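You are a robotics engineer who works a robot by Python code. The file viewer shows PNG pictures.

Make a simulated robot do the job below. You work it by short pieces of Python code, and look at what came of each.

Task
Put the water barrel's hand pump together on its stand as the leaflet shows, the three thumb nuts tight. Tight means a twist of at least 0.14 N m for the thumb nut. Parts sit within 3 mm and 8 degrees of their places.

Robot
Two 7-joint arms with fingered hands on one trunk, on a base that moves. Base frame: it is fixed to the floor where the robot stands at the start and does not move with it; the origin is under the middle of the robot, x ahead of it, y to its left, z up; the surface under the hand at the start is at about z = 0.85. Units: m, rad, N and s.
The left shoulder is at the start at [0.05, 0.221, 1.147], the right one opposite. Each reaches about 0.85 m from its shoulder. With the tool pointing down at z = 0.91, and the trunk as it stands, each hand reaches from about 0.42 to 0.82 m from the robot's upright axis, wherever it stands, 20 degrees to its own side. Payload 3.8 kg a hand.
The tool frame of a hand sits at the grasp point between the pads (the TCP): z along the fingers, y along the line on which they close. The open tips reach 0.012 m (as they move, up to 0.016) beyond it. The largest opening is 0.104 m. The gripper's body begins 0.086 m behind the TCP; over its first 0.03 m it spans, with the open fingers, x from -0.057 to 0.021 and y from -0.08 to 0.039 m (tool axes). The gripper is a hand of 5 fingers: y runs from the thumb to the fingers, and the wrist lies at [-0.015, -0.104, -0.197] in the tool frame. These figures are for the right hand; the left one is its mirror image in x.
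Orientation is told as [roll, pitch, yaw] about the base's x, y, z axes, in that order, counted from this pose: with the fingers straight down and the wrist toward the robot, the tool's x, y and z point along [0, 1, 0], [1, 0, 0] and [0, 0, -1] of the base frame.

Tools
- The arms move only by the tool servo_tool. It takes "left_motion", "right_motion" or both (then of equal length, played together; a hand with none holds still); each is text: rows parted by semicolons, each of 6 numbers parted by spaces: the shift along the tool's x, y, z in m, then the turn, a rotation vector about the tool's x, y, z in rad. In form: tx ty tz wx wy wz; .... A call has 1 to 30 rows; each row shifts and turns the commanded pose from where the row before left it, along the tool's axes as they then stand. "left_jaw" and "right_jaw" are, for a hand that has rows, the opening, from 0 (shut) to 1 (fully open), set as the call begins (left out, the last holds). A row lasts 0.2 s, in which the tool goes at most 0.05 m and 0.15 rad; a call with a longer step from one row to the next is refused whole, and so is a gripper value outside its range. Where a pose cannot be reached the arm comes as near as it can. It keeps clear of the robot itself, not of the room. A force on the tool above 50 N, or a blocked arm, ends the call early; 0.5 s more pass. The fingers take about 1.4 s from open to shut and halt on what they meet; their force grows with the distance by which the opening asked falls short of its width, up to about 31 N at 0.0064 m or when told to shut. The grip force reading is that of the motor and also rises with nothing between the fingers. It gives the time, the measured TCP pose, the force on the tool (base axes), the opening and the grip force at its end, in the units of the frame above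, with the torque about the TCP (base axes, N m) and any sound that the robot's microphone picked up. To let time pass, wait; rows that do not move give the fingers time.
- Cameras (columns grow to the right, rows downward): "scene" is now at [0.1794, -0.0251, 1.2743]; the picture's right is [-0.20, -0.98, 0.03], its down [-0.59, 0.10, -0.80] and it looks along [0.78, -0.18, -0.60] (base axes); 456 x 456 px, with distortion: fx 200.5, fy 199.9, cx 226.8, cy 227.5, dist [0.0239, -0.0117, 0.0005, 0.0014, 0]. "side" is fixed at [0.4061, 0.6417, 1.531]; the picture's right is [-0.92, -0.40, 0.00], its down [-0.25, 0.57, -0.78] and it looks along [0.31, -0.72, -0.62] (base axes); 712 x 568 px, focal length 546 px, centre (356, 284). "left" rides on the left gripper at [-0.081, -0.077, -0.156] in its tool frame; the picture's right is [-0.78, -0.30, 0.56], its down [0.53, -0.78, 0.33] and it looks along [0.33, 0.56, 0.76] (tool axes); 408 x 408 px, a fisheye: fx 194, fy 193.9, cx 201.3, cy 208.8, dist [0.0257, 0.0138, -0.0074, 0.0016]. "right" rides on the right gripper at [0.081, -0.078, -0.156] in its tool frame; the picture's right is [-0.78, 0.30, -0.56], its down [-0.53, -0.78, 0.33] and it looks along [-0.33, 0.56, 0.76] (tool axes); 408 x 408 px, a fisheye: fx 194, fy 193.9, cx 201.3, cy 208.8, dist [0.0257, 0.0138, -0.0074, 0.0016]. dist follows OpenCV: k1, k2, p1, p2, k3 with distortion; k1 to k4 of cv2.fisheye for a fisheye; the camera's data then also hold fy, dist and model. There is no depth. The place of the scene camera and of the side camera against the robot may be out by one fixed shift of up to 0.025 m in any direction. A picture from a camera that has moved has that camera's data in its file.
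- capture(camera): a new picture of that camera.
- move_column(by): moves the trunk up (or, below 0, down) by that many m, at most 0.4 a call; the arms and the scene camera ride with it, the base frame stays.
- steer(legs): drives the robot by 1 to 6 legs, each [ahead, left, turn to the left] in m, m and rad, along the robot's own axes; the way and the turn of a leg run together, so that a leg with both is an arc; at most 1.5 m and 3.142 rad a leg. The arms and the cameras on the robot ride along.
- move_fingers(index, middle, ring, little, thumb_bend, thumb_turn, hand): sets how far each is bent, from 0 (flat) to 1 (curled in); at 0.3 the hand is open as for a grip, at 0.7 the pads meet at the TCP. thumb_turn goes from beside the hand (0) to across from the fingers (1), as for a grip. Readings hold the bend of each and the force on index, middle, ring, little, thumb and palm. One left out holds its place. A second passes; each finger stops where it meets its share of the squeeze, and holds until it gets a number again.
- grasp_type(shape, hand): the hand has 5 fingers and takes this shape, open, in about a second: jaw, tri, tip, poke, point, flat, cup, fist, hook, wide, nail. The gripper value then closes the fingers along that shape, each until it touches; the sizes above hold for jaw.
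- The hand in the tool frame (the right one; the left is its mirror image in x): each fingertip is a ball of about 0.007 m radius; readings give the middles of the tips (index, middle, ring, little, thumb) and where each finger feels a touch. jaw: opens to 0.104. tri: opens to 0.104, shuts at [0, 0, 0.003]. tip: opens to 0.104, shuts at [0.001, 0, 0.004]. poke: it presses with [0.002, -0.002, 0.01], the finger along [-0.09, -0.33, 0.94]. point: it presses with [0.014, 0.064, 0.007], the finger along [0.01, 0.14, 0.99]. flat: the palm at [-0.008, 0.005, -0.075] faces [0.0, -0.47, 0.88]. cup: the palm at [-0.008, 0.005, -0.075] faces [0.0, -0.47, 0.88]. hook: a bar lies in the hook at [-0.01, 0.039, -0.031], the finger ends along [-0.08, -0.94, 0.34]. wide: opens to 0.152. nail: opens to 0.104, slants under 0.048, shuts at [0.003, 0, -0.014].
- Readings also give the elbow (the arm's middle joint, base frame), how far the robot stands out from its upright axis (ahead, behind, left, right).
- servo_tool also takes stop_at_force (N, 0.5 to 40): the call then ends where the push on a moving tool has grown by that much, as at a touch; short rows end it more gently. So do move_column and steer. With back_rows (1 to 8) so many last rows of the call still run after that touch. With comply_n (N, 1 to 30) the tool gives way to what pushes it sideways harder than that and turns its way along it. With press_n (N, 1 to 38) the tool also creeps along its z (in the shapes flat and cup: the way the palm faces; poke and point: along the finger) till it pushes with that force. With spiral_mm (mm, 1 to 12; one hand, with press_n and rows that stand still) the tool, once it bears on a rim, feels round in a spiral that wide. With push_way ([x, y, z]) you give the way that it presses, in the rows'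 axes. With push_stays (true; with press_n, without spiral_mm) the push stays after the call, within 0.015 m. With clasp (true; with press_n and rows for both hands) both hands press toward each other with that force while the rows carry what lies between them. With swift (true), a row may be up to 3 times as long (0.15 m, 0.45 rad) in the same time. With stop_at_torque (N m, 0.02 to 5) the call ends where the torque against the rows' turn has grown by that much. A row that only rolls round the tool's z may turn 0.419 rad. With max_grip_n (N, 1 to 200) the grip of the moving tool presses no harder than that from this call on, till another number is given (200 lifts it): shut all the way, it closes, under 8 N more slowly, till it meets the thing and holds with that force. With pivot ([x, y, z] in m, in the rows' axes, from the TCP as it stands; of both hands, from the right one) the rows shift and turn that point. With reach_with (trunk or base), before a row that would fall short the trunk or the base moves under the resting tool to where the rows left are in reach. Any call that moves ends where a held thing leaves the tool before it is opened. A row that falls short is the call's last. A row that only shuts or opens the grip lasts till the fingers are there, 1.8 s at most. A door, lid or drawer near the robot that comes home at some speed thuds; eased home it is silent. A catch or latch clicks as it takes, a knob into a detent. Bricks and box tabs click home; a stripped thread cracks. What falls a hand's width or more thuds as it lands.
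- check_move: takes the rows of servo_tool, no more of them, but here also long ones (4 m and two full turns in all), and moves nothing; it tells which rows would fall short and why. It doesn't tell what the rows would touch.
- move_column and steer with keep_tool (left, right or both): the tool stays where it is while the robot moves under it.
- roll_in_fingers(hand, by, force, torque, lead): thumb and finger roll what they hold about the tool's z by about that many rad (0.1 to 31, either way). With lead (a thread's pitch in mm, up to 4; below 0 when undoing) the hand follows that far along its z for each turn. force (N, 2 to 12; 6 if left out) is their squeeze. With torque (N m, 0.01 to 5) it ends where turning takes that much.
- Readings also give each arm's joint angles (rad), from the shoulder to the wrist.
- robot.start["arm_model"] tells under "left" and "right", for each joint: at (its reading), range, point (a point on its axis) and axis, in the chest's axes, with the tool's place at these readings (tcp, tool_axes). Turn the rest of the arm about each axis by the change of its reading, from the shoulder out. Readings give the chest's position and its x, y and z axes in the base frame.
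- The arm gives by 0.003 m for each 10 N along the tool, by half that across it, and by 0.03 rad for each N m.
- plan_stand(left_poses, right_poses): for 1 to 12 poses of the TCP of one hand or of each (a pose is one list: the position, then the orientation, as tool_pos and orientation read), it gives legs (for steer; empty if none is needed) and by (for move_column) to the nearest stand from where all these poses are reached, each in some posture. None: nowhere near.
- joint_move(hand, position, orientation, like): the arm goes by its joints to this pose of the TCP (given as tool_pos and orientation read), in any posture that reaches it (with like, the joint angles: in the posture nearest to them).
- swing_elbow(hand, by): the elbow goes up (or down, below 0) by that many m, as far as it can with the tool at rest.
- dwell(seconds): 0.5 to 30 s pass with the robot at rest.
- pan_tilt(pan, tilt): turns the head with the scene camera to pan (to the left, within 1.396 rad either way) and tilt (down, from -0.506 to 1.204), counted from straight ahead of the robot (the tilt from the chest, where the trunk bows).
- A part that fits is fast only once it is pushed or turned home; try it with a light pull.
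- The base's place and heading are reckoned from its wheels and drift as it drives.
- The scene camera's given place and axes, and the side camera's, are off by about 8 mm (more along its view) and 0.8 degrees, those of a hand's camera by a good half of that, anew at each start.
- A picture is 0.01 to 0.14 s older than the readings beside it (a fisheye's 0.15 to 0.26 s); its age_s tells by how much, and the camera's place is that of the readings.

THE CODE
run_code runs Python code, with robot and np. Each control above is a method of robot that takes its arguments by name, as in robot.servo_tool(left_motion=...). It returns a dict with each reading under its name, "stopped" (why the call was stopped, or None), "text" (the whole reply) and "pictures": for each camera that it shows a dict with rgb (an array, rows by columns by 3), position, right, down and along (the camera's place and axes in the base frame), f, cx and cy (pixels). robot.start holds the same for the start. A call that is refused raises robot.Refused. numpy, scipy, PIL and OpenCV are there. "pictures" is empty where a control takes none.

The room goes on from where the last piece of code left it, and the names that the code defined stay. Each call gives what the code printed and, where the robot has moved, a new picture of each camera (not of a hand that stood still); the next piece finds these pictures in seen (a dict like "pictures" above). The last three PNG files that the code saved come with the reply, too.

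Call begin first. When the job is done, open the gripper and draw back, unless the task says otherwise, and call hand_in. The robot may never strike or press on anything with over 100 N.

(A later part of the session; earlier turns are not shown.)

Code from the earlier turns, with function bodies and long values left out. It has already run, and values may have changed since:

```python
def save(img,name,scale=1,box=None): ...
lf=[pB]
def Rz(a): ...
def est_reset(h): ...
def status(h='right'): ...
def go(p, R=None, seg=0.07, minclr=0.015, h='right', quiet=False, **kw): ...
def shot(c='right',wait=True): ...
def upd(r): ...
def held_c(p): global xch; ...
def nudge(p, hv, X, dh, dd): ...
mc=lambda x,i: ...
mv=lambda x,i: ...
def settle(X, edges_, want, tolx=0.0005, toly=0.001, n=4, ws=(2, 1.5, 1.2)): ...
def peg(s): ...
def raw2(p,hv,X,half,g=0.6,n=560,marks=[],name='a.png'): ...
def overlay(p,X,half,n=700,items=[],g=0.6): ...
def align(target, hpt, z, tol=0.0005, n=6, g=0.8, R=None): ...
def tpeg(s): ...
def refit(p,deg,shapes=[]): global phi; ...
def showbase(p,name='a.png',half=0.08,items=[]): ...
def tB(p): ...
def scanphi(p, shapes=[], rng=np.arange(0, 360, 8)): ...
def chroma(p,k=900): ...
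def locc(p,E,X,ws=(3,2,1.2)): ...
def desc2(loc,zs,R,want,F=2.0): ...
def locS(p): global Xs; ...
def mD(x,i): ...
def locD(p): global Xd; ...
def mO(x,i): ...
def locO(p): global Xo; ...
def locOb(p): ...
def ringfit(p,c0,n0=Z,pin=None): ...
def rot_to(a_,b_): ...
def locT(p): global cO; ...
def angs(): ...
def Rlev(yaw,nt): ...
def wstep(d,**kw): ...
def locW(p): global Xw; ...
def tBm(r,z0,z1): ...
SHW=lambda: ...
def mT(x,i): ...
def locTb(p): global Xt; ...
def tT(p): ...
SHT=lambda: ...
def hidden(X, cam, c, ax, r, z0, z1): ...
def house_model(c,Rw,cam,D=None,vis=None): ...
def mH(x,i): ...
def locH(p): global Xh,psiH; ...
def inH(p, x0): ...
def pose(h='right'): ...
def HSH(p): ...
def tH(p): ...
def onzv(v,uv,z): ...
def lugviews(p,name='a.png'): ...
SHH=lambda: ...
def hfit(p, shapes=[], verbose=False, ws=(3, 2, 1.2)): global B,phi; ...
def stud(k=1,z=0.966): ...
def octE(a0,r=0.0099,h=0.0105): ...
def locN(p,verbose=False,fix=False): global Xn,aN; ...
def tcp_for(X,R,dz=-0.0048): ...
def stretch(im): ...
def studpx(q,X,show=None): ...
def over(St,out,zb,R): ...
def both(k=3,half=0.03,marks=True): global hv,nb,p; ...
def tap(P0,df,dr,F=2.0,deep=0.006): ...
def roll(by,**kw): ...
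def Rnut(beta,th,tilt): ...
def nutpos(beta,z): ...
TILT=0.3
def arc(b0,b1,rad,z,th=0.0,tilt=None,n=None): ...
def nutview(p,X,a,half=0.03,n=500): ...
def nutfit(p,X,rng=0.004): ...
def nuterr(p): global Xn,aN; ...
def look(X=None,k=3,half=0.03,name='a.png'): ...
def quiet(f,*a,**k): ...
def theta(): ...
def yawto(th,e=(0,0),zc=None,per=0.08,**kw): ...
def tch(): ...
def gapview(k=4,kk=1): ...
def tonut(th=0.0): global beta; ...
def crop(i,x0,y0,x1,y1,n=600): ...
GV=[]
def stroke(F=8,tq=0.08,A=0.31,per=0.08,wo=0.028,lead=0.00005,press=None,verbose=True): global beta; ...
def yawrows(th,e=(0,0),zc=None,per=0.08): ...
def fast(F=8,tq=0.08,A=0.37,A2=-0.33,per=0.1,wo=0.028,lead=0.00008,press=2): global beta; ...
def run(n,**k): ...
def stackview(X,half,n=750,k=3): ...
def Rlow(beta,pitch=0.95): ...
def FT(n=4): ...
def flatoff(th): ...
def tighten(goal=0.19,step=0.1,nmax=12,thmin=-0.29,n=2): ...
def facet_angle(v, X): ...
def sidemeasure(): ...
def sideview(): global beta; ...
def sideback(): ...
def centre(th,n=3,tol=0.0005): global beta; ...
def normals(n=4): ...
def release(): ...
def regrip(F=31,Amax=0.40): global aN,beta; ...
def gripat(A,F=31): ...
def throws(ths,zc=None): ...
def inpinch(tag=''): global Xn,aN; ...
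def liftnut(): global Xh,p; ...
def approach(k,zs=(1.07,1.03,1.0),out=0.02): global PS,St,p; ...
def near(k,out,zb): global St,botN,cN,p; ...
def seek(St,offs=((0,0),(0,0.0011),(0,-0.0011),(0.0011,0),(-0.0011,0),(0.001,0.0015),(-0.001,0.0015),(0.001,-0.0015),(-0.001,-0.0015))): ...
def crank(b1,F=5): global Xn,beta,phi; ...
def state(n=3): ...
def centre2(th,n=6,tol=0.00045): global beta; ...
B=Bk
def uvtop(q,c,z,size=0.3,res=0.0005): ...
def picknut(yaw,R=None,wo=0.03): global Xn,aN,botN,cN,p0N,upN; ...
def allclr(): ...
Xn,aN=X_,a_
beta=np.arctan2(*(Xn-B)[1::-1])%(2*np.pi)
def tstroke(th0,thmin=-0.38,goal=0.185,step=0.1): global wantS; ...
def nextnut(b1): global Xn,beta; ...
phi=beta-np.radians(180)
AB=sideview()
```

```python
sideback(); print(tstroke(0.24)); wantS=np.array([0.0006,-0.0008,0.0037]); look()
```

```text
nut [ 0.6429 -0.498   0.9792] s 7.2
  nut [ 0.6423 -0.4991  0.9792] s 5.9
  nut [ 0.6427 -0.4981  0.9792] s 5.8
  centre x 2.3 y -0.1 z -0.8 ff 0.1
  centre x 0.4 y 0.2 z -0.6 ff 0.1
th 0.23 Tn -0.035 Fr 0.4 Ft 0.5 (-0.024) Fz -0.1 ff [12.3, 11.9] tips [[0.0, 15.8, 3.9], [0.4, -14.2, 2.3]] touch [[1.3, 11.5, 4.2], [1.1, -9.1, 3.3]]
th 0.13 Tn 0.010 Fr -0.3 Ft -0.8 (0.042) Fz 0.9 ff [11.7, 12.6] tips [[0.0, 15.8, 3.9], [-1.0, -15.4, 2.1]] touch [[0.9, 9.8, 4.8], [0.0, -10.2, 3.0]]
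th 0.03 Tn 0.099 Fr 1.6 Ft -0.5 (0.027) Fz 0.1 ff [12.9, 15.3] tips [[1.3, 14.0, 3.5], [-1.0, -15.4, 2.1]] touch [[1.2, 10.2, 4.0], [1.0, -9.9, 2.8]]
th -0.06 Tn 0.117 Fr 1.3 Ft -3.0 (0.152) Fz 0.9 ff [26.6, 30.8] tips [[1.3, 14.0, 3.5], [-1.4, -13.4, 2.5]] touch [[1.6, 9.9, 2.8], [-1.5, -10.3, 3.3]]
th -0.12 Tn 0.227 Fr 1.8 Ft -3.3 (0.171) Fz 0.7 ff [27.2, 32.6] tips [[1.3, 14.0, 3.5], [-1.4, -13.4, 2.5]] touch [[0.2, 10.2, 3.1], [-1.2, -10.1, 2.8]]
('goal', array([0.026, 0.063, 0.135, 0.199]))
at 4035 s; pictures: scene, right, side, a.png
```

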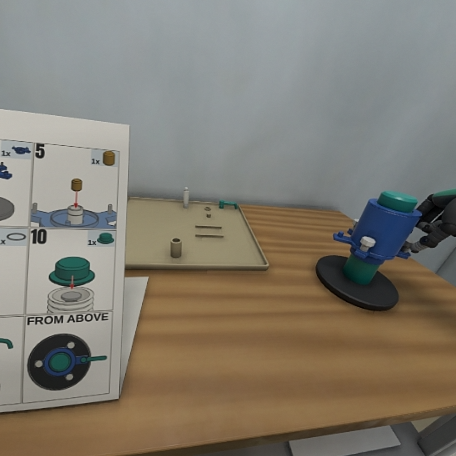

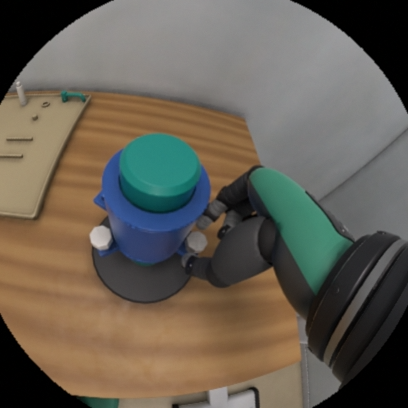

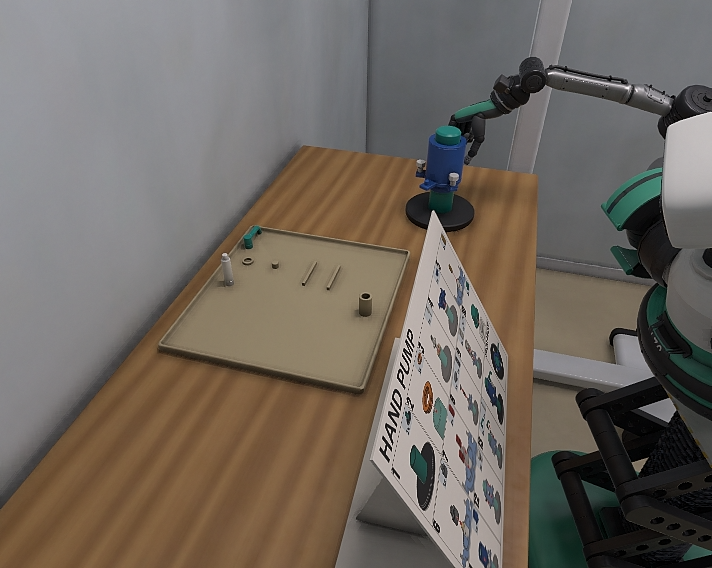

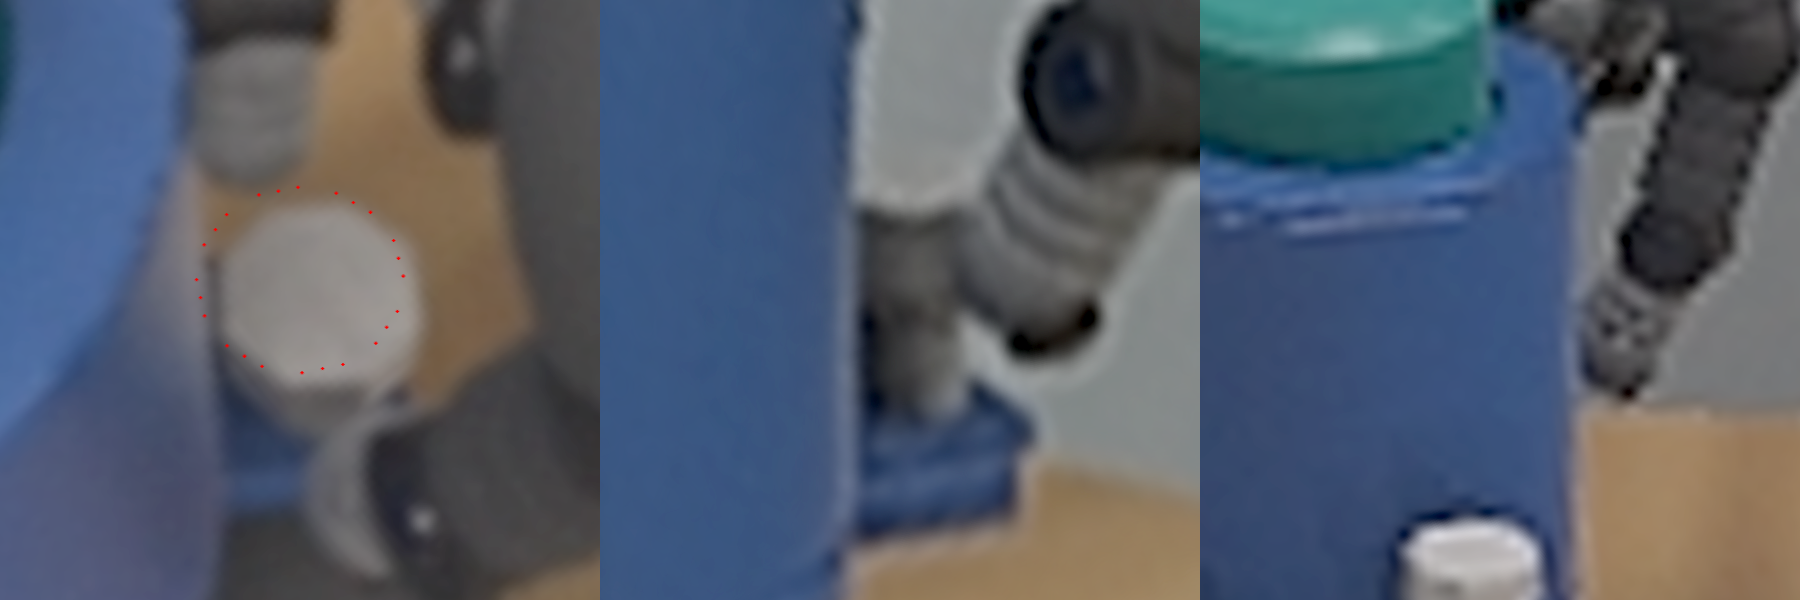

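```python
AB=sideview(); print(AB,np.degrees(beta))
```

```text
elev 47.96689521132626
beta 247.8 top-fit a-beta 0.01 facets a-beta 0.04
0.03719352324497516 247.79263218103202
at 4042 s; pictures: scene, right, side, a.png
```

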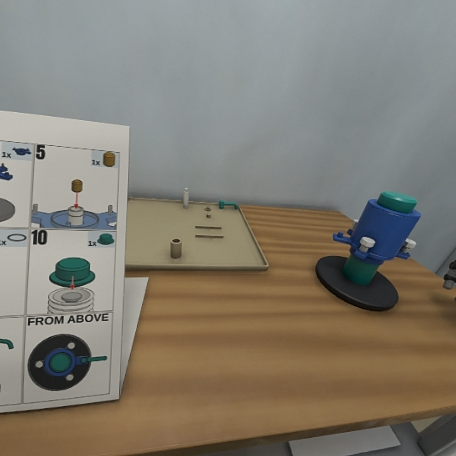

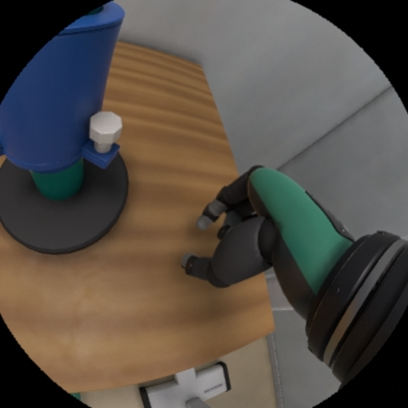

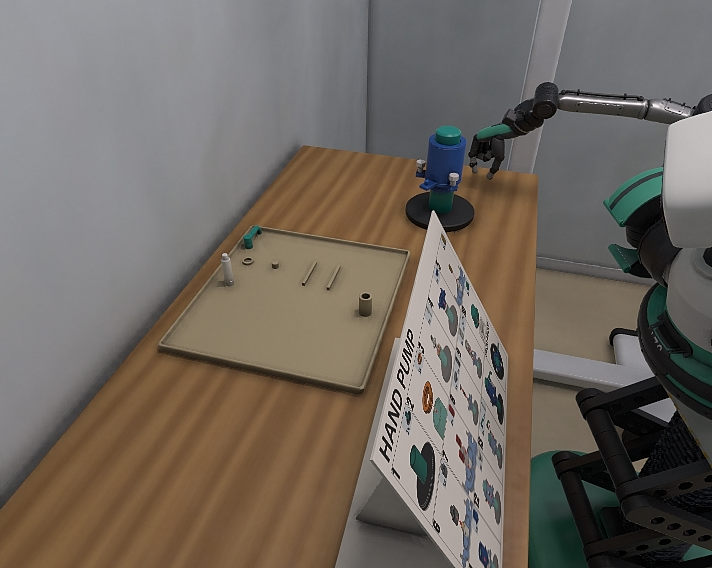

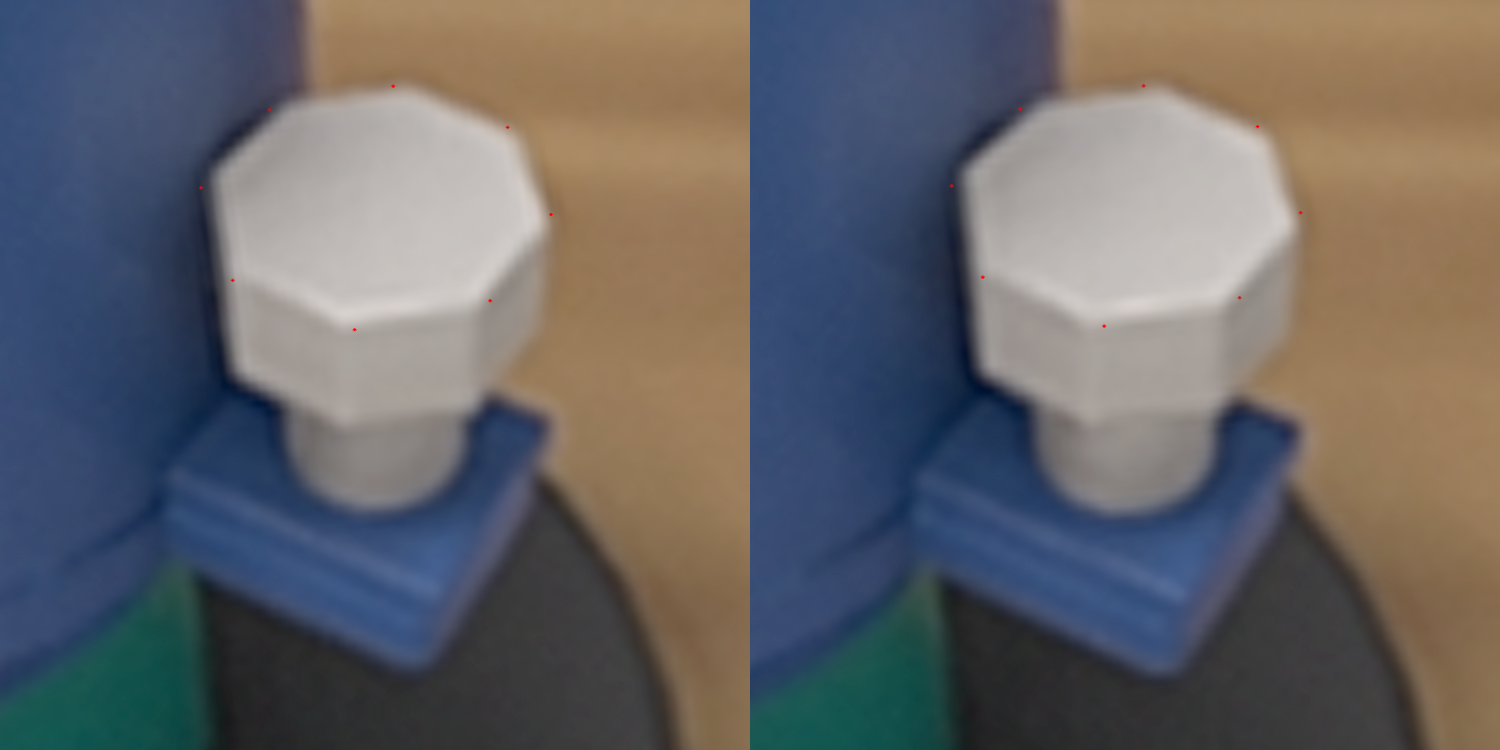

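```python
sideback(); print(tstroke(0.22,goal=0.19,step=0.08)); wantS=np.array([0.0006,-0.0008,0.0037]); AB=sideview(); print(AB,np.degrees(beta))
```

```text
nut [ 0.6417 -0.4976  0.9792] s 7.2
  nut [ 0.6415 -0.4985  0.9792] s 5.9
  nut [ 0.6412 -0.4984  0.9792] s 6.0
  centre x 1.4 y 0.5 z -0.2 ff 0.1
  centre x -0.1 y -0.1 z -0.1 ff 0.1
th 0.23 Tn 0.010 Fr 0.0 Ft -0.3 (0.016) Fz 0.1 ff [28.4, 28.8] tips [[0.7, 13.3, 4.4], [0.9, -15.5, 1.4]] touch [[-0.2, 9.0, 4.0], [1.3, -11.0, 3.5]]
th 0.15 Tn 0.029 Fr -0.3 Ft -1.4 (0.074) Fz 0.2 ff [28.3, 29.5] tips [[0.7, 13.3, 4.4], [-0.1, -15.0, 2.3]] touch [[0.0, 8.5, 4.0], [0.3, -11.3, 3.0]]
th 0.07 Tn 0.098 Fr 0.6 Ft -1.8 (0.093) Fz 0.2 ff [28.8, 30.7] tips [[0.7, 13.3, 4.4], [-1.5, -14.9, 1.1]] touch [[0.6, 9.1, 4.3], [-1.1, -9.9, 3.8]]
th -0.01 Tn 0.148 Fr 1.0 Ft -2.3 (0.117) Fz 0.7 ff [27.3, 31.7] tips [[1.8, 11.7, 4.2], [-1.7, -15.5, 2.3]] touch [[0.2, 9.2, 4.1], [-0.5, -10.8, 2.5]]
th -0.06 Tn 0.242 Fr 1.6 Ft -3.4 (0.173) Fz 1.9 ff [27.0, 33.1] tips [[1.8, 11.7, 4.2], [-0.5, -15.2, 1.5]] touch [[0.3, 8.2, 3.7], [-0.4, -11.1, 3.7]]
('goal', array([0.051, 0.095, 0.132, 0.207]))
elev 48.74429583049585
beta 246.1 top-fit a-beta 0.65 facets a-beta 0.68
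0.6826576908847146 246.06997703112629
at 4074 s; pictures: scene, side, a.png
```

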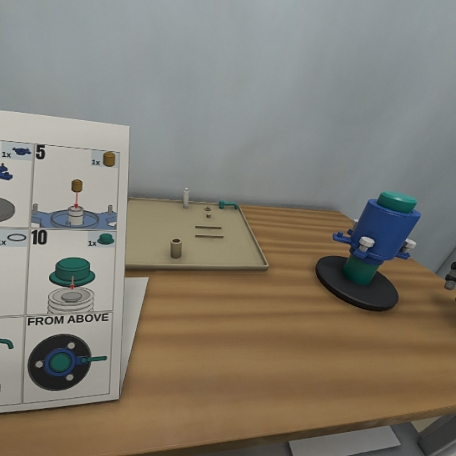

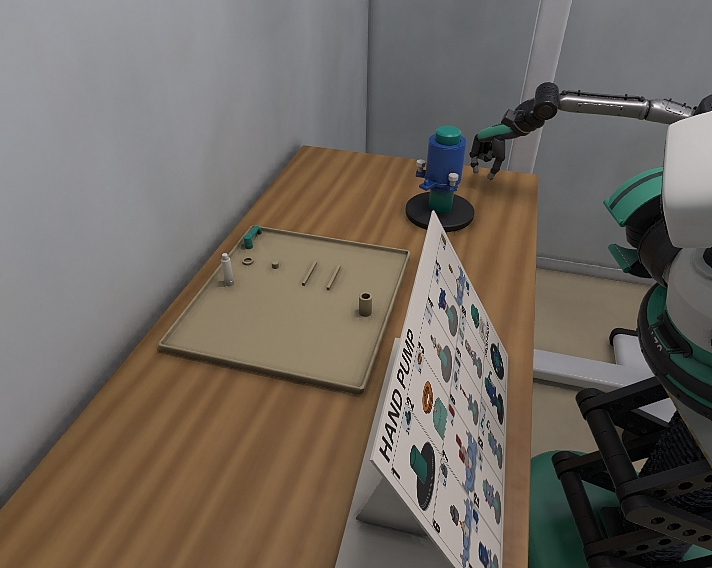

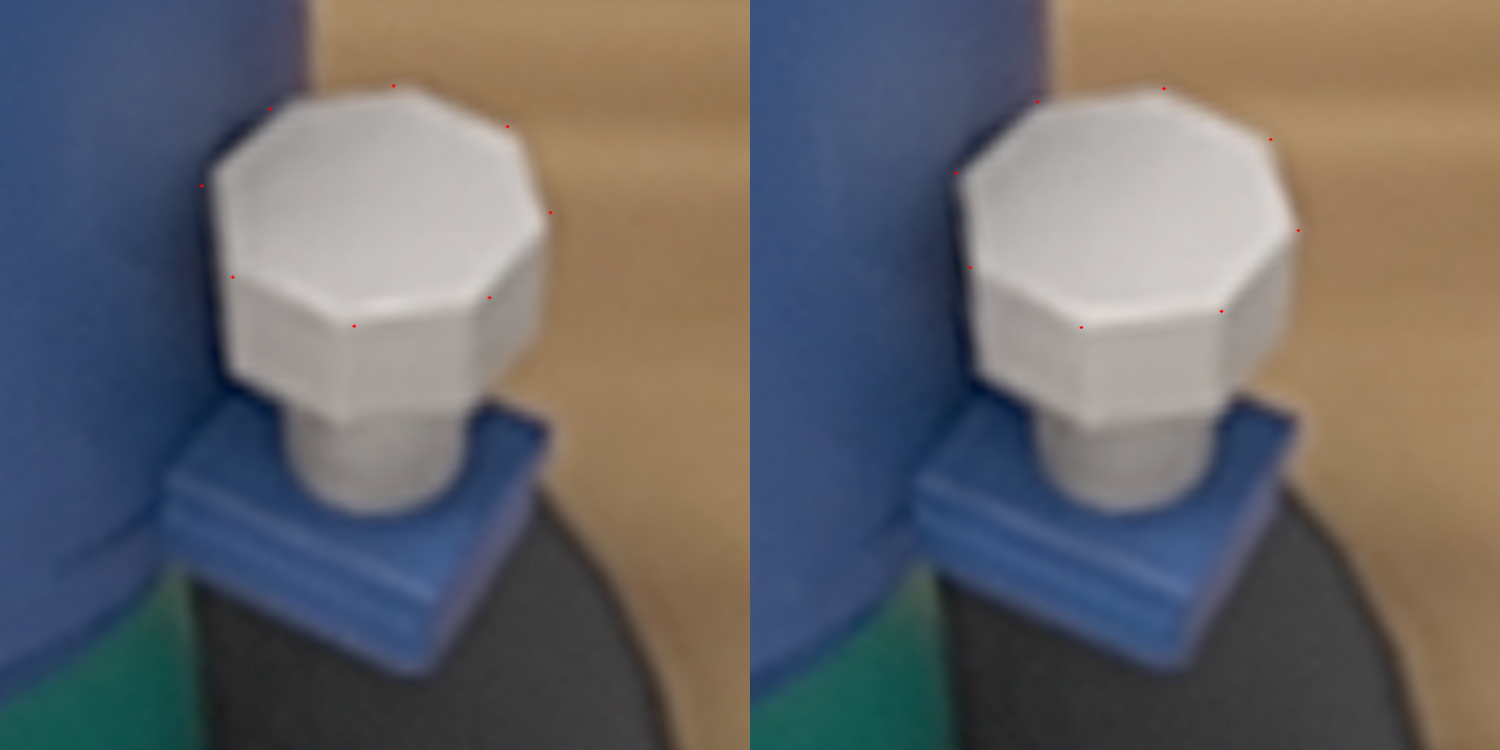

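```python
sideback(); phi=beta-np.radians(180); crank(np.radians(188)); nextnut(np.radians(308)); status()
```

```text
nut [ 0.6403 -0.4978  0.9792] s 7.0
  nut [ 0.6397 -0.4983  0.9792] s 5.8
  nut [ 0.6391 -0.4975  0.9792] s 5.5
  centre [ 0.9 -0.3]
  centre [0.  0.2]
232 [-0.4, 0.6, -0.9] 4.5 ('core', 16, 0.058)
217 [-0.6, -1.2, 1.0] 5.4 ('core', 16, 0.058)
203 [-1.1, -1.8, -0.1] 5.5 ('core', 16, 0.06)
188 [-4.1, -1.1, 1.5] 5.6 ('core', 16, 0.06)
right q [1.656, 1.588, -0.77, 1.161, 1.939, -1.689, -0.415] elbow uv [ 0.292 -0.641] z 1.028 clr ('pole', 11, 0.089) chest z 1.023
[ 0.6918 -0.4916  0.9792] [ 0.6956 -0.4893  0.9792] 6.537388564109969
right q [1.656, 1.588, -0.77, 1.162, 1.939, -1.689, -0.414] elbow uv [ 0.292 -0.641] z 1.028 clr ('core', 16, 0.089) chest z 1.023
at 4108 s; pictures: scene, right, side, a.png
```

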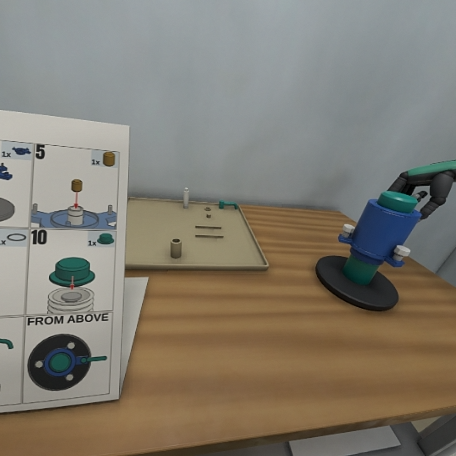

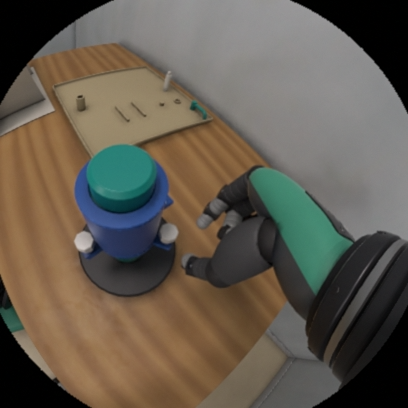

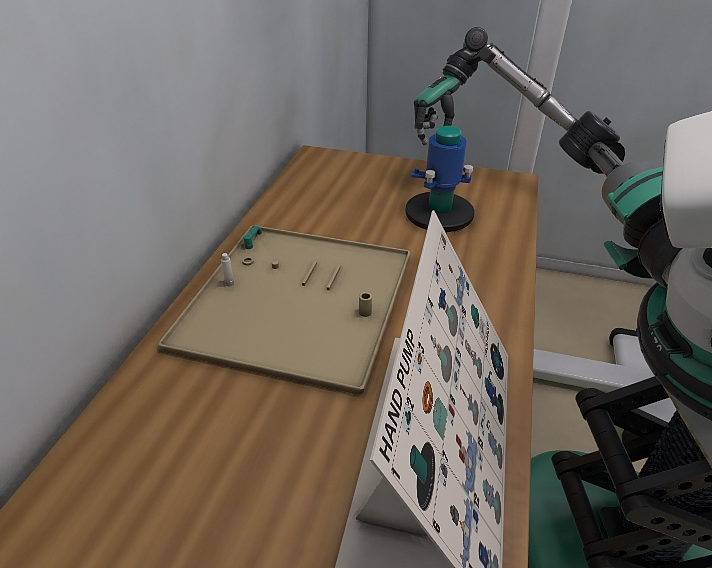

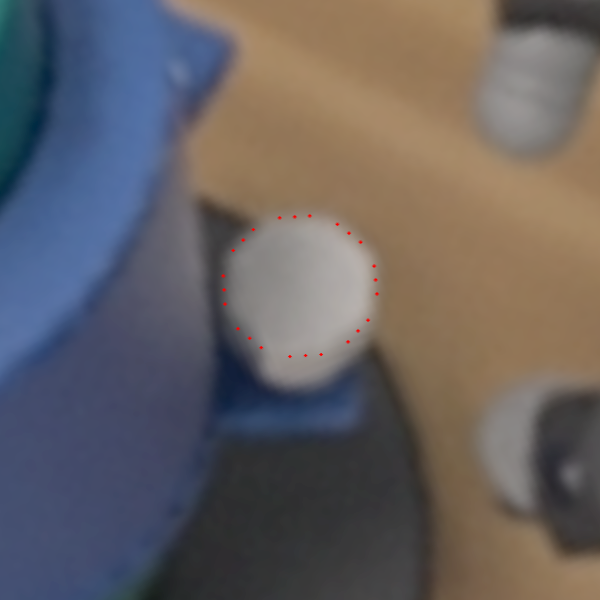

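```python
r=upd(robot.swing_elbow(hand='right',by=0.06)); est_reset('right'); status()
tonut(); phi=beta-np.radians(300); crank(np.radians(248)); status()
AB=sideview(); print(AB,np.degrees(beta))
```

```text
right q [1.553, 1.607, -0.778, 1.176, 1.983, -1.623, -0.438] elbow uv [ 0.281 -0.644] z 1.046 clr ('pole', 11, 0.087) chest z 1.0405
  nut [ 0.6955 -0.4894  0.9792] s 6.7
  nut [ 0.6945 -0.4891  0.9792] s 5.2
  nut [ 0.6947 -0.4884  0.9792] s 5.4
  centre [ 0.4 -0.5]
297 [-0.8, 1.1, -0.1] 5.3 ('core', 16, 0.056)
281 [-0.9, 0.1, -0.2] 5.0 ('core', 16, 0.056)
264 [-0.6, 0.2, -0.1] 5.4 ('core', 16, 0.056)
248 [-0.3, 0.6, 0.6] 5.0 ('core', 16, 0.058)
right q [1.318, 2.327, -0.908, 2.079, 1.749, -0.942, 0.88] elbow uv [ 0.104 -0.628] z 1.14 clr ('core', 16, 0.058) chest z 1.0413
elev 48.11989384725083
beta 248.1 top-fit a-beta 0.01 facets a-beta 0.02
0.016904352009924573 248.0956793699224
at 4136 s; pictures: scene, right, side, a.png
```

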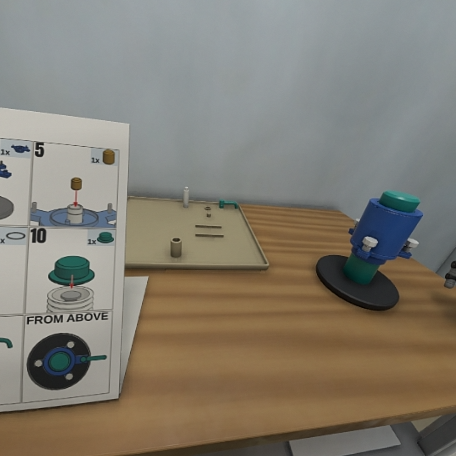

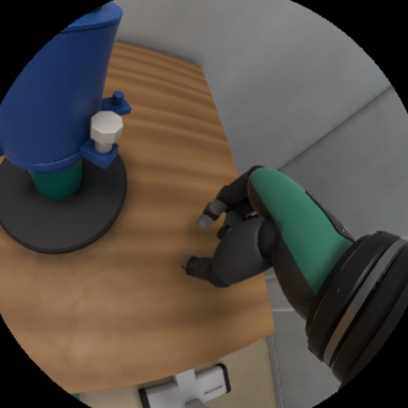

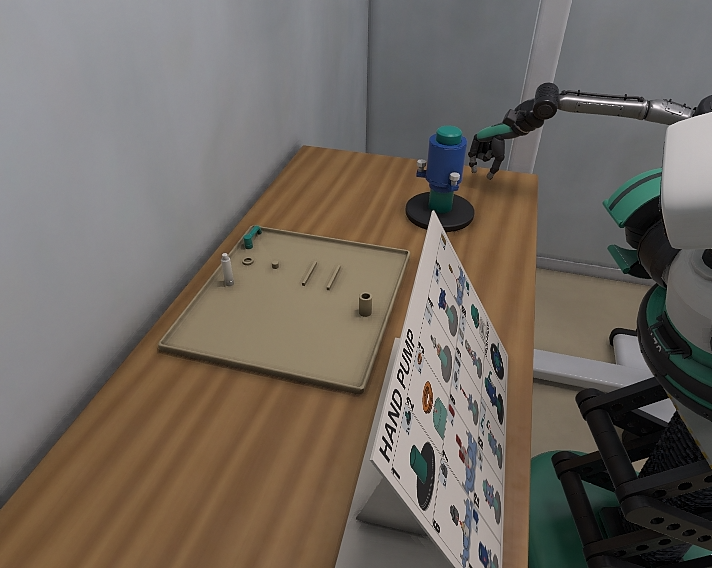

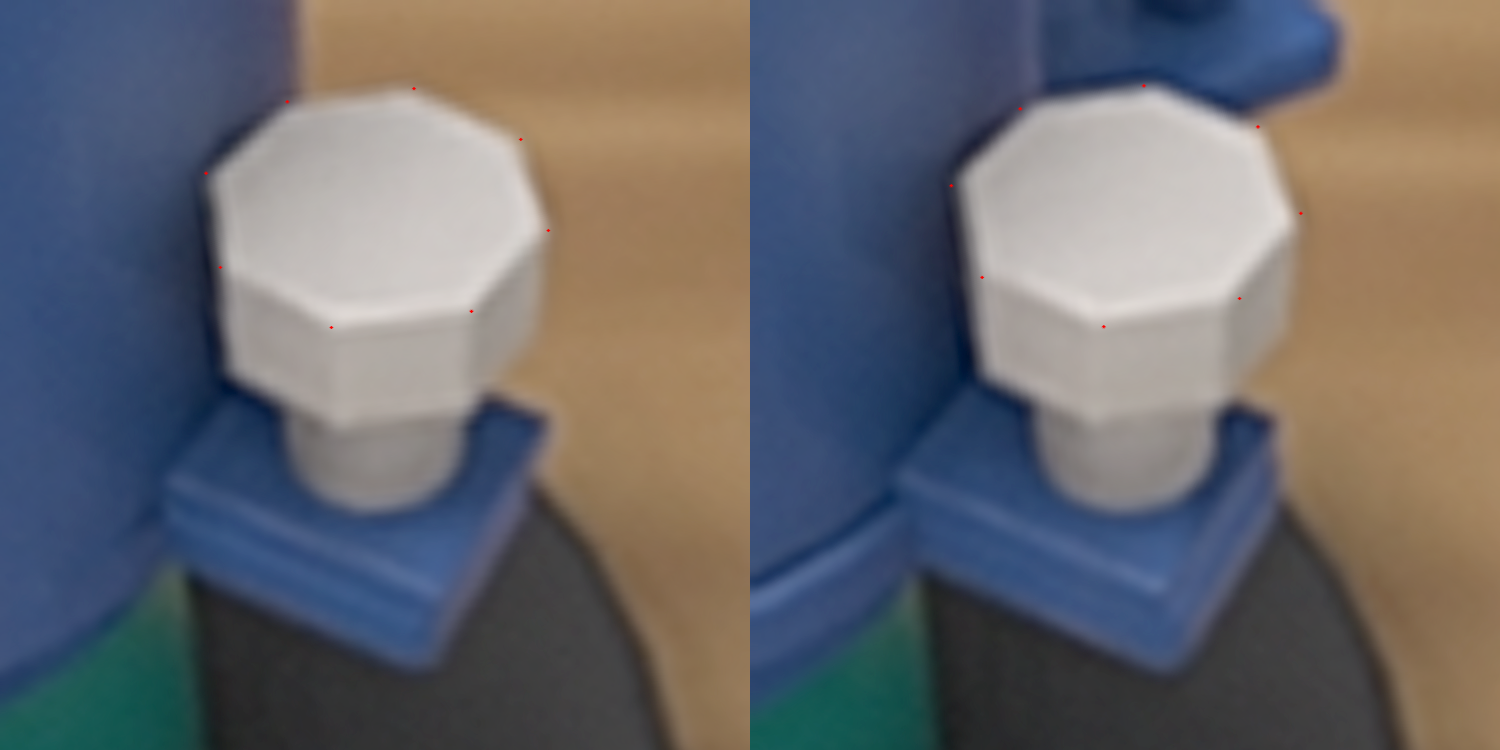

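```python
sideback(); print(tstroke(0.22,goal=0.185,step=0.08)); wantS=np.array([0.0006,-0.0008,0.0037]); AB=sideview(); print(AB,np.degrees(beta))
```

```text
nut [ 0.6414 -0.4996  0.9792] s 7.2
  nut [ 0.6397 -0.4992  0.9792] s 6.4
  nut [ 0.6407 -0.4992  0.9792] s 6.5
  centre x 1.3 y -0.9 z 0.8 ff 0.1
  centre x -0.3 y 0.9 z -0.4 ff 0.1
th 0.20 Tn 0.000 Fr -0.0 Ft 0.0 (-0.000) Fz -0.0 ff [28.7, 28.4] tips [[1.2, 13.1, 4.3], [1.0, -15.0, 1.8]] touch [[0.9, 10.1, 3.7], [-0.7, -10.0, 2.3]]
th 0.12 Tn 0.040 Fr -0.7 Ft -0.4 (0.019) Fz -0.4 ff [27.0, 28.0] tips [[1.2, 13.1, 4.3], [0.1, -15.2, 1.7]] touch [[1.1, 9.6, 3.5], [0.2, -11.4, 2.7]]
th 0.04 Tn 0.099 Fr -0.2 Ft -1.6 (0.081) Fz -0.1 ff [26.3, 28.8] tips [[1.2, 13.1, 4.3], [-1.4, -15.1, 3.8]] touch [[0.3, 9.6, 4.6], [0.2, -11.2, 3.2]]
th -0.04 Tn 0.118 Fr 0.2 Ft -2.1 (0.109) Fz -0.2 ff [27.7, 31.1] tips [[1.2, 13.1, 4.3], [-2.3, -15.3, 2.7]] touch [[0.0, 9.2, 4.0], [-0.7, -10.8, 3.0]]
th -0.09 Tn 0.188 Fr 0.4 Ft -2.9 (0.146) Fz 0.5 ff [28.4, 33.4] tips [[1.2, 13.1, 4.3], [-2.3, -15.3, 2.7]] touch [[1.2, 8.5, 3.4], [-0.5, -11.1, 2.7]]
th -0.15 Tn 0.242 Fr 1.3 Ft -3.5 (0.178) Fz 0.6 ff [28.0, 34.9] tips [[1.2, 13.1, 4.3], [-1.7, -14.9, 2.1]] touch [[1.3, 9.4, 4.4], [-0.4, -10.9, 2.9]]
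('goal', array([0.03 , 0.09 , 0.114, 0.167, 0.21 ]))
elev 47.35864453677887
beta 249.5 top-fit a-beta 0.41 facets a-beta 0.24
0.24298043959571292 249.46641858069736
at 4170 s; pictures: scene, right, side, a.png
```

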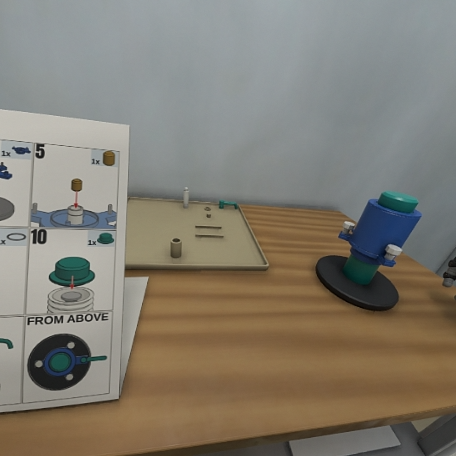

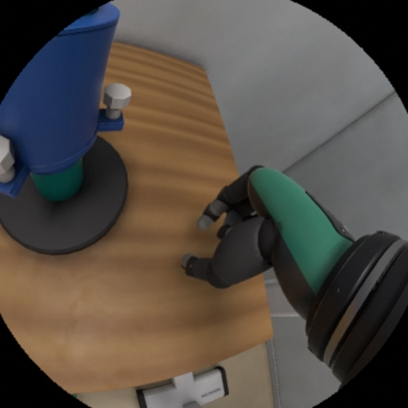

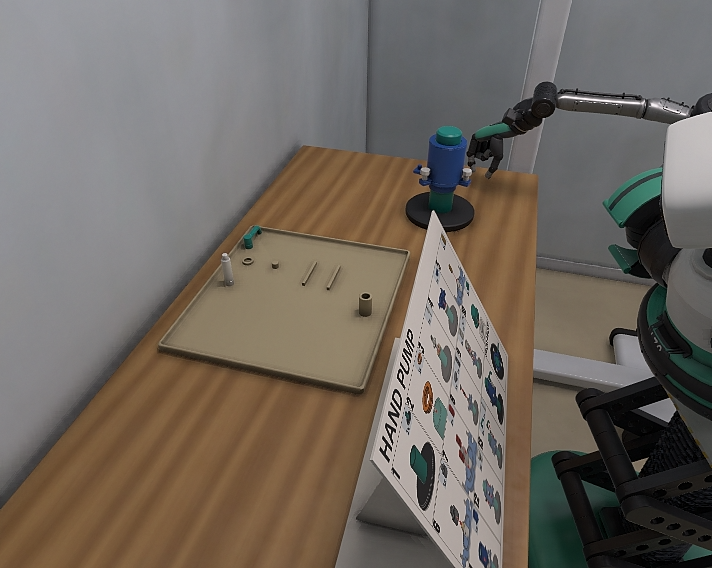

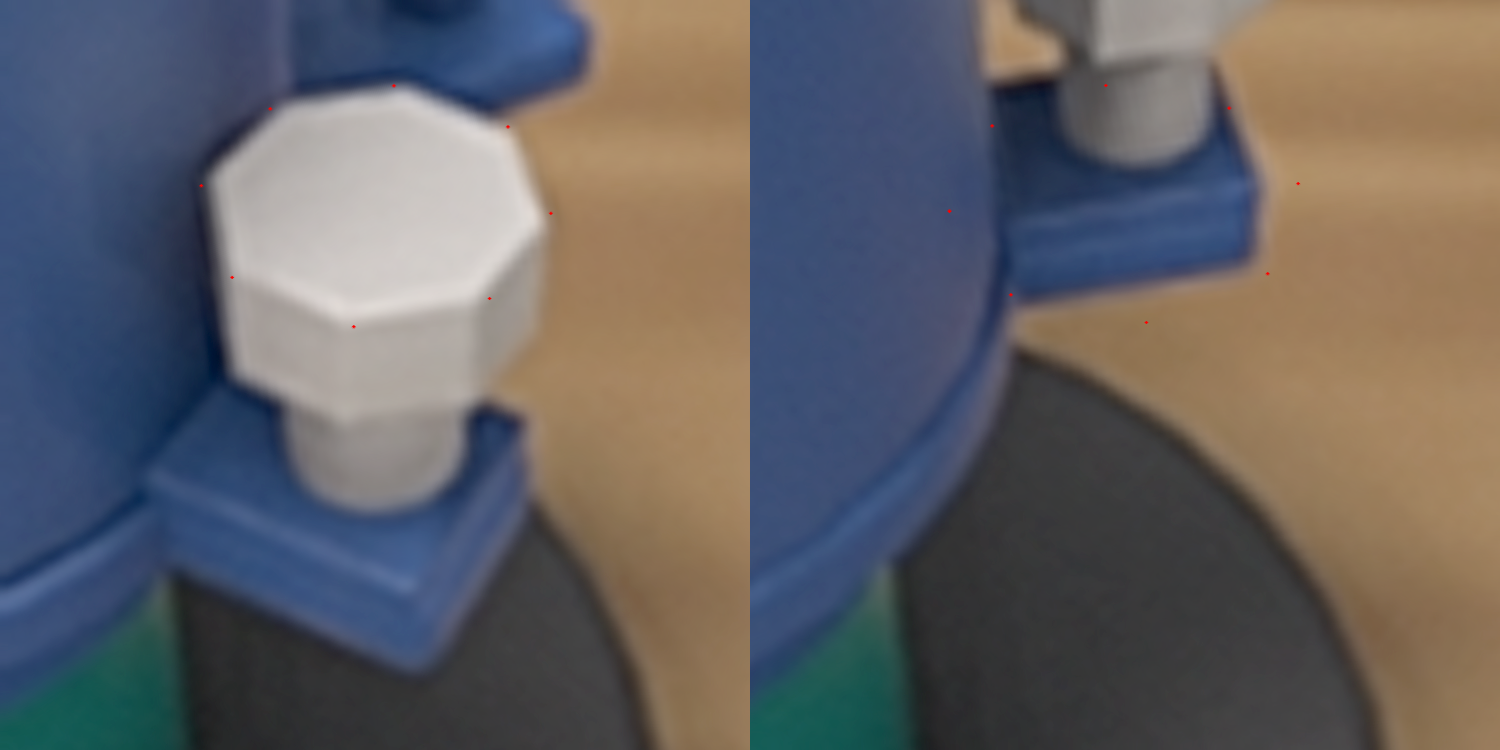

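```python
o=Rz(beta)@[1.,0,0]
go(np.r_[B[:2],0.98]+o*0.125,Rnut(beta,0,TILT),quiet=True,minclr=0.01); go(np.r_[B[:2],1.005]+o*0.085,Rnut(beta,0,TILT),quiet=True,stop_at_force=3)
arc(beta,np.radians(295),0.085,1.005); beta=np.radians(295)
p=shot(); best=[]
for b_ in np.radians([285,292,299,306,313,320]):
    X_,a_,s_=nutfit(p,np.r_[B[:2],0.9792]+Rz(b_)@[0.0512,0,0],0.004); best.append((s_,X_,a_)); print(np.degrees(b_),X_,'%.1f'%s_)
s_,Xn,aN=max(best,key=lambda t:t[0]); save(nutview(p,Xn,aN,0.06,700),'a.png'); print(np.degrees(np.arctan2(*(Xn-B)[1::-1]))%360)
```

```text
right q [1.503, 1.777, -0.74, 1.318, 2.028, -1.51, -0.239] elbow uv [ 0.244 -0.653] z 1.046 clr ('pole', 12, 0.075) chest z 1.0225
285.0 [ 0.6796 -0.4977  0.9792] 7.2
292.0 [ 0.6796 -0.4977  0.9792] 7.2
299.0 [ 0.6796 -0.4977  0.9792] 7.2
306.0 [ 0.68   -0.4976  0.9792] 6.7
313.0 [ 0.6998 -0.4849  0.9792] 1.1
320.0 [ 0.7027 -0.4856  0.9792] 1.5
292.5766682750685
at 4179 s; pictures: scene, right, side, a.png
```

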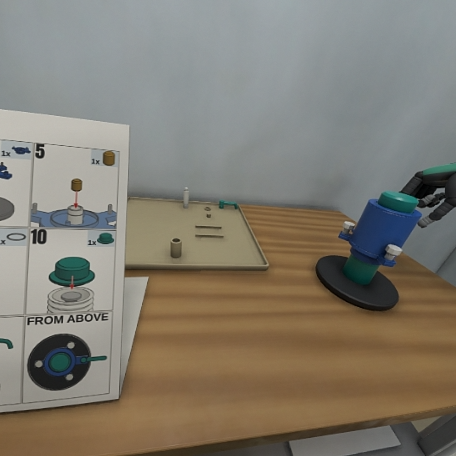

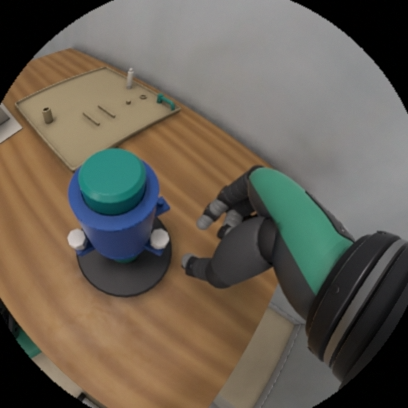

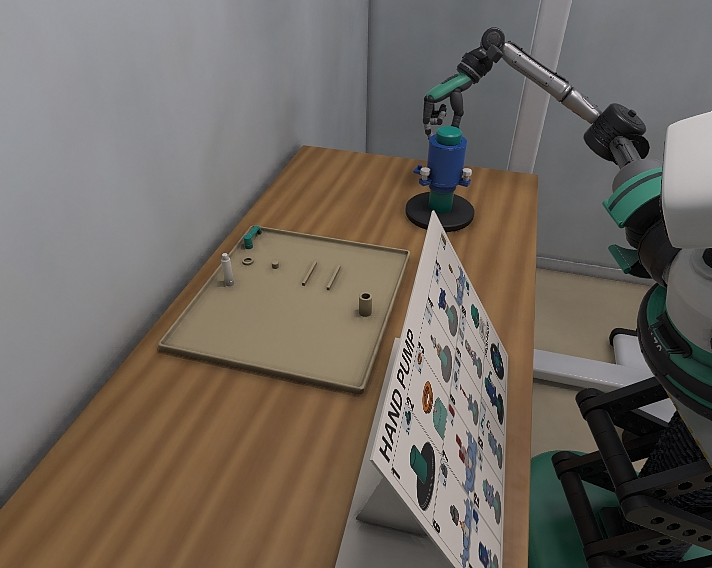

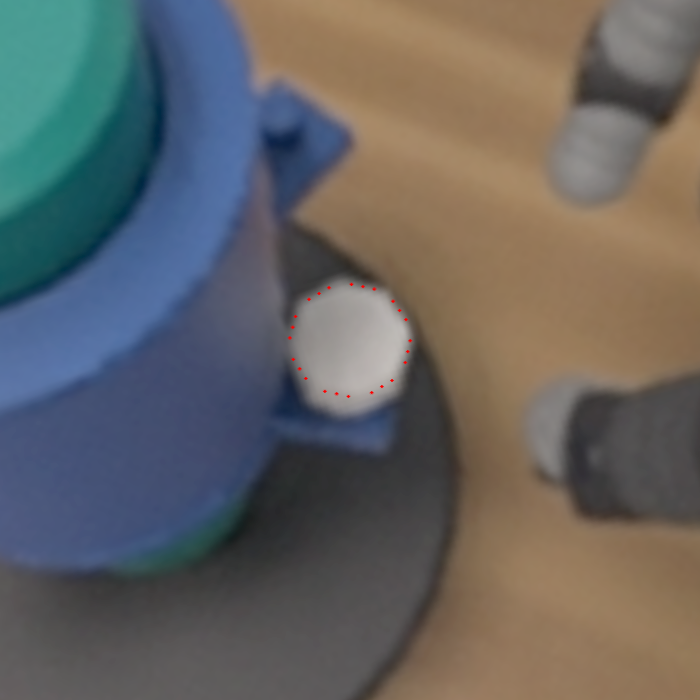

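```python
GV.pop()
r=upd(robot.swing_elbow(hand='right',by=0.06)); est_reset('right'); status()
tonut(); phi=beta-np.radians(300); crank(np.radians(248)); status()
AB=sideview(); print(AB,np.degrees(beta))
```

```text
right q [1.019, 1.97, -0.557, 1.318, 2.346, -1.333, -0.361] elbow uv [ 0.225 -0.643] z 1.102 clr ('pole', 12, 0.077) chest z 1.0223
  nut [ 0.68   -0.4977  0.9792] s 7.7
  nut [ 0.68   -0.4971  0.9792] s 5.8
  nut [ 0.68   -0.4968  0.9792] s 5.7
  centre [-0.1 -0.3]
278 [-0.7, 0.9, 0.9] 5.0 ('core', 16, 0.055)
263 [-0.3, -0.2, 1.0] 5.1 ('core', 16, 0.054)
248 [0.1, 0.5, 0.4] 5.0 ('core', 16, 0.057)
right q [1.222, 2.426, -0.834, 2.068, 1.892, -0.878, 0.824] elbow uv [ 0.103 -0.609] z 1.154 clr ('core', 16, 0.058) chest z 1.0236
elev 47.498442050865656
beta 246.4 top-fit a-beta 0.06 facets a-beta 0.69
0.691457215682532 246.4252380911869
at 4205 s; pictures: scene, right, side, a.png
```

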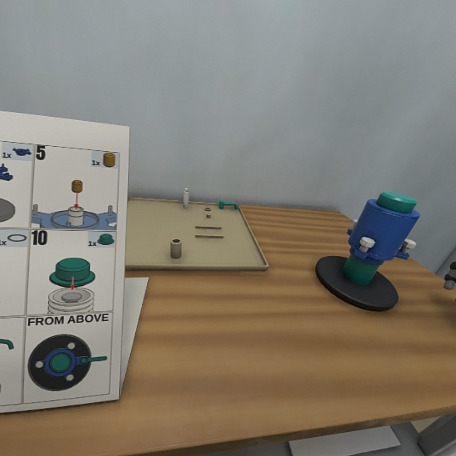

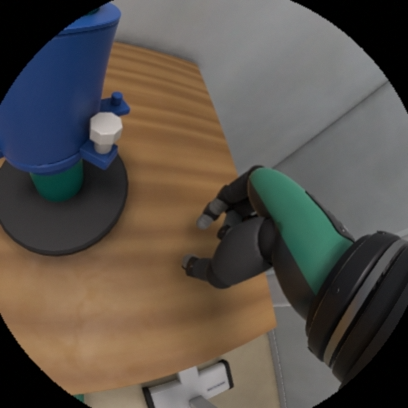

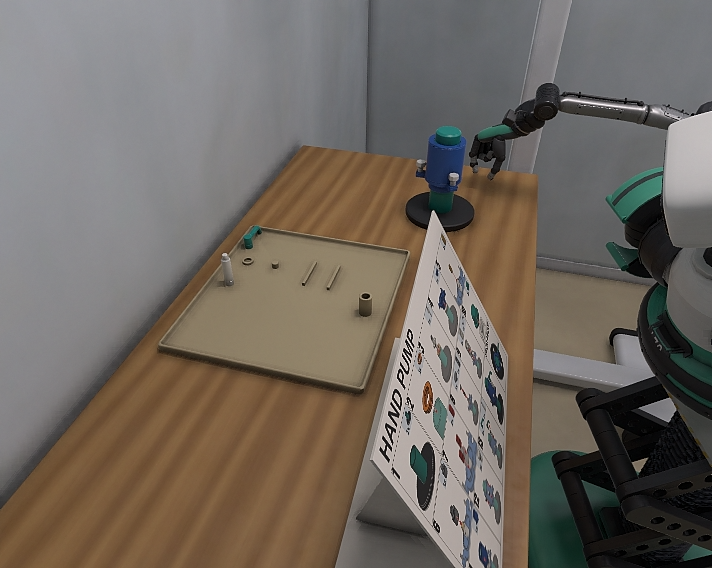

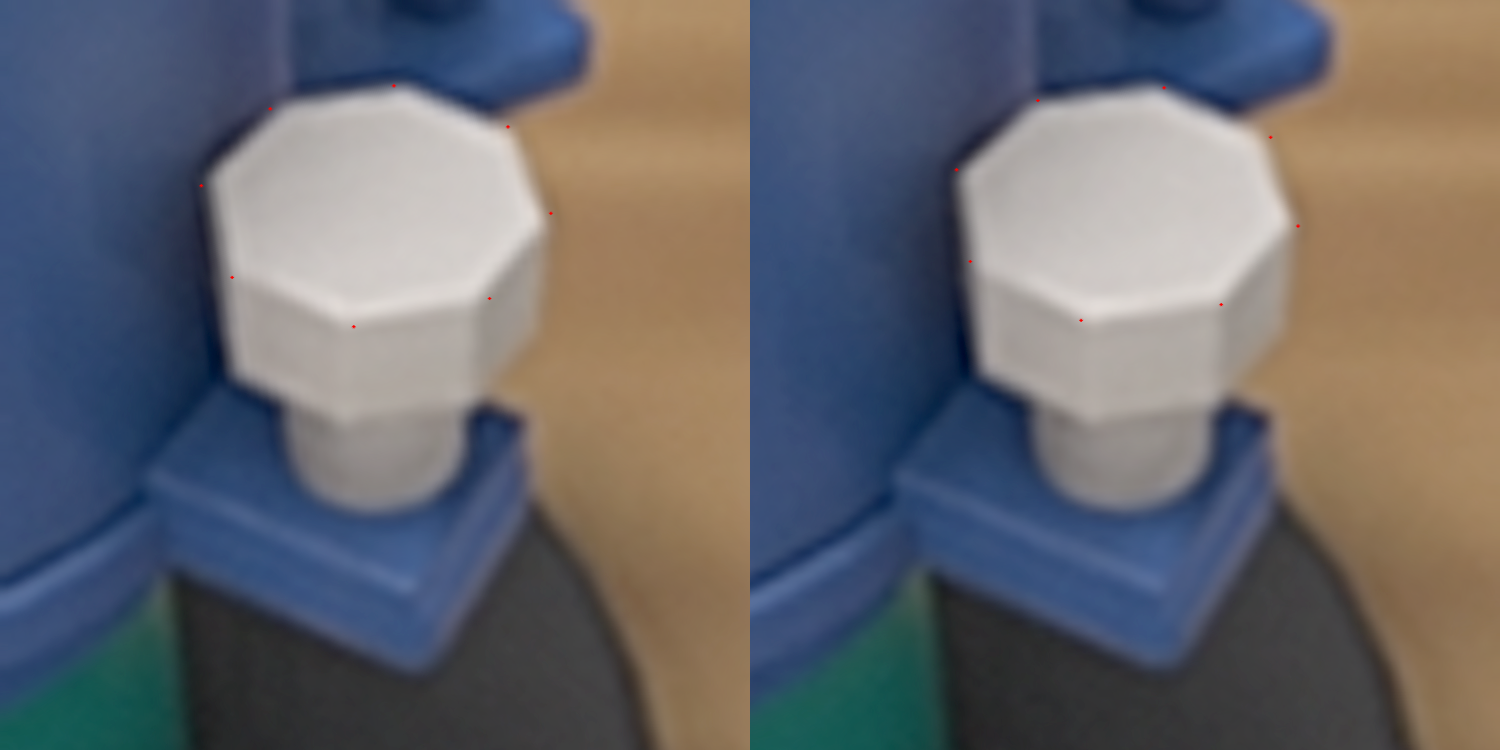

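```python
sideback(); phi=beta-np.radians(300); crank(np.radians(218.6))
o=Rz(beta)@[1.,0,0]; r=quiet(wstep,[o*0.001+[0,0,0.004]]*5,stop_at_force=2)
go(np.r_[B[:2],1.02]+o*0.085,Rnut(beta,0,TILT),quiet=True,stop_at_force=3)
print(np.degrees(phi)%360); print(type(lf), len(lf) if hasattr(lf,'__len__') else '')
try:
    for k,v in (lf.items() if isinstance(lf,dict) else enumerate(lf)): print(k,type(v),getattr(v,'shape',None) or (v['rgb'].shape if isinstance(v,dict) else None))
except Exception as e: print(e)
import os; print(sorted(os.listdir('.')))
```

```text
nut [ 0.6412 -0.4974  0.9792] s 7.3
  nut [ 0.6397 -0.4973  0.9792] s 6.2
  nut [ 0.6401 -0.4968  0.9792] s 6.3
  centre [-0.  -1.3]
  centre [ 0.  -0.6]
233 [1.0, -0.2, -0.5] 4.9 ('core', 16, 0.058)
219 [-0.7, -0.7, 0.1] 4.9 ('core', 16, 0.058)
277.830401372388
<class 'list'> 12
0 <class 'dict'> (456, 456, 3)
1 <class 'dict'> (456, 456, 3)
2 <class 'dict'> (456, 456, 3)
3 <class 'dict'> (456, 456, 3)
4 <class 'dict'> (456, 456, 3)
5 <class 'dict'> (456, 456, 3)
6 <class 'dict'> (456, 456, 3)
7 <class 'dict'> (456, 456, 3)
8 <class 'dict'> (456, 456, 3)
9 <class 'dict'> (456, 456, 3)
10 <class 'dict'> (456, 456, 3)
11 <class 'dict'> (456, 456, 3)
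['.link', '.mark', '.new', '.shown', 'a.png', 'b.png', 'c.png', 'now.json', 'pics', 'printed.txt']
at 4225 s; pictures: scene, right, side
```

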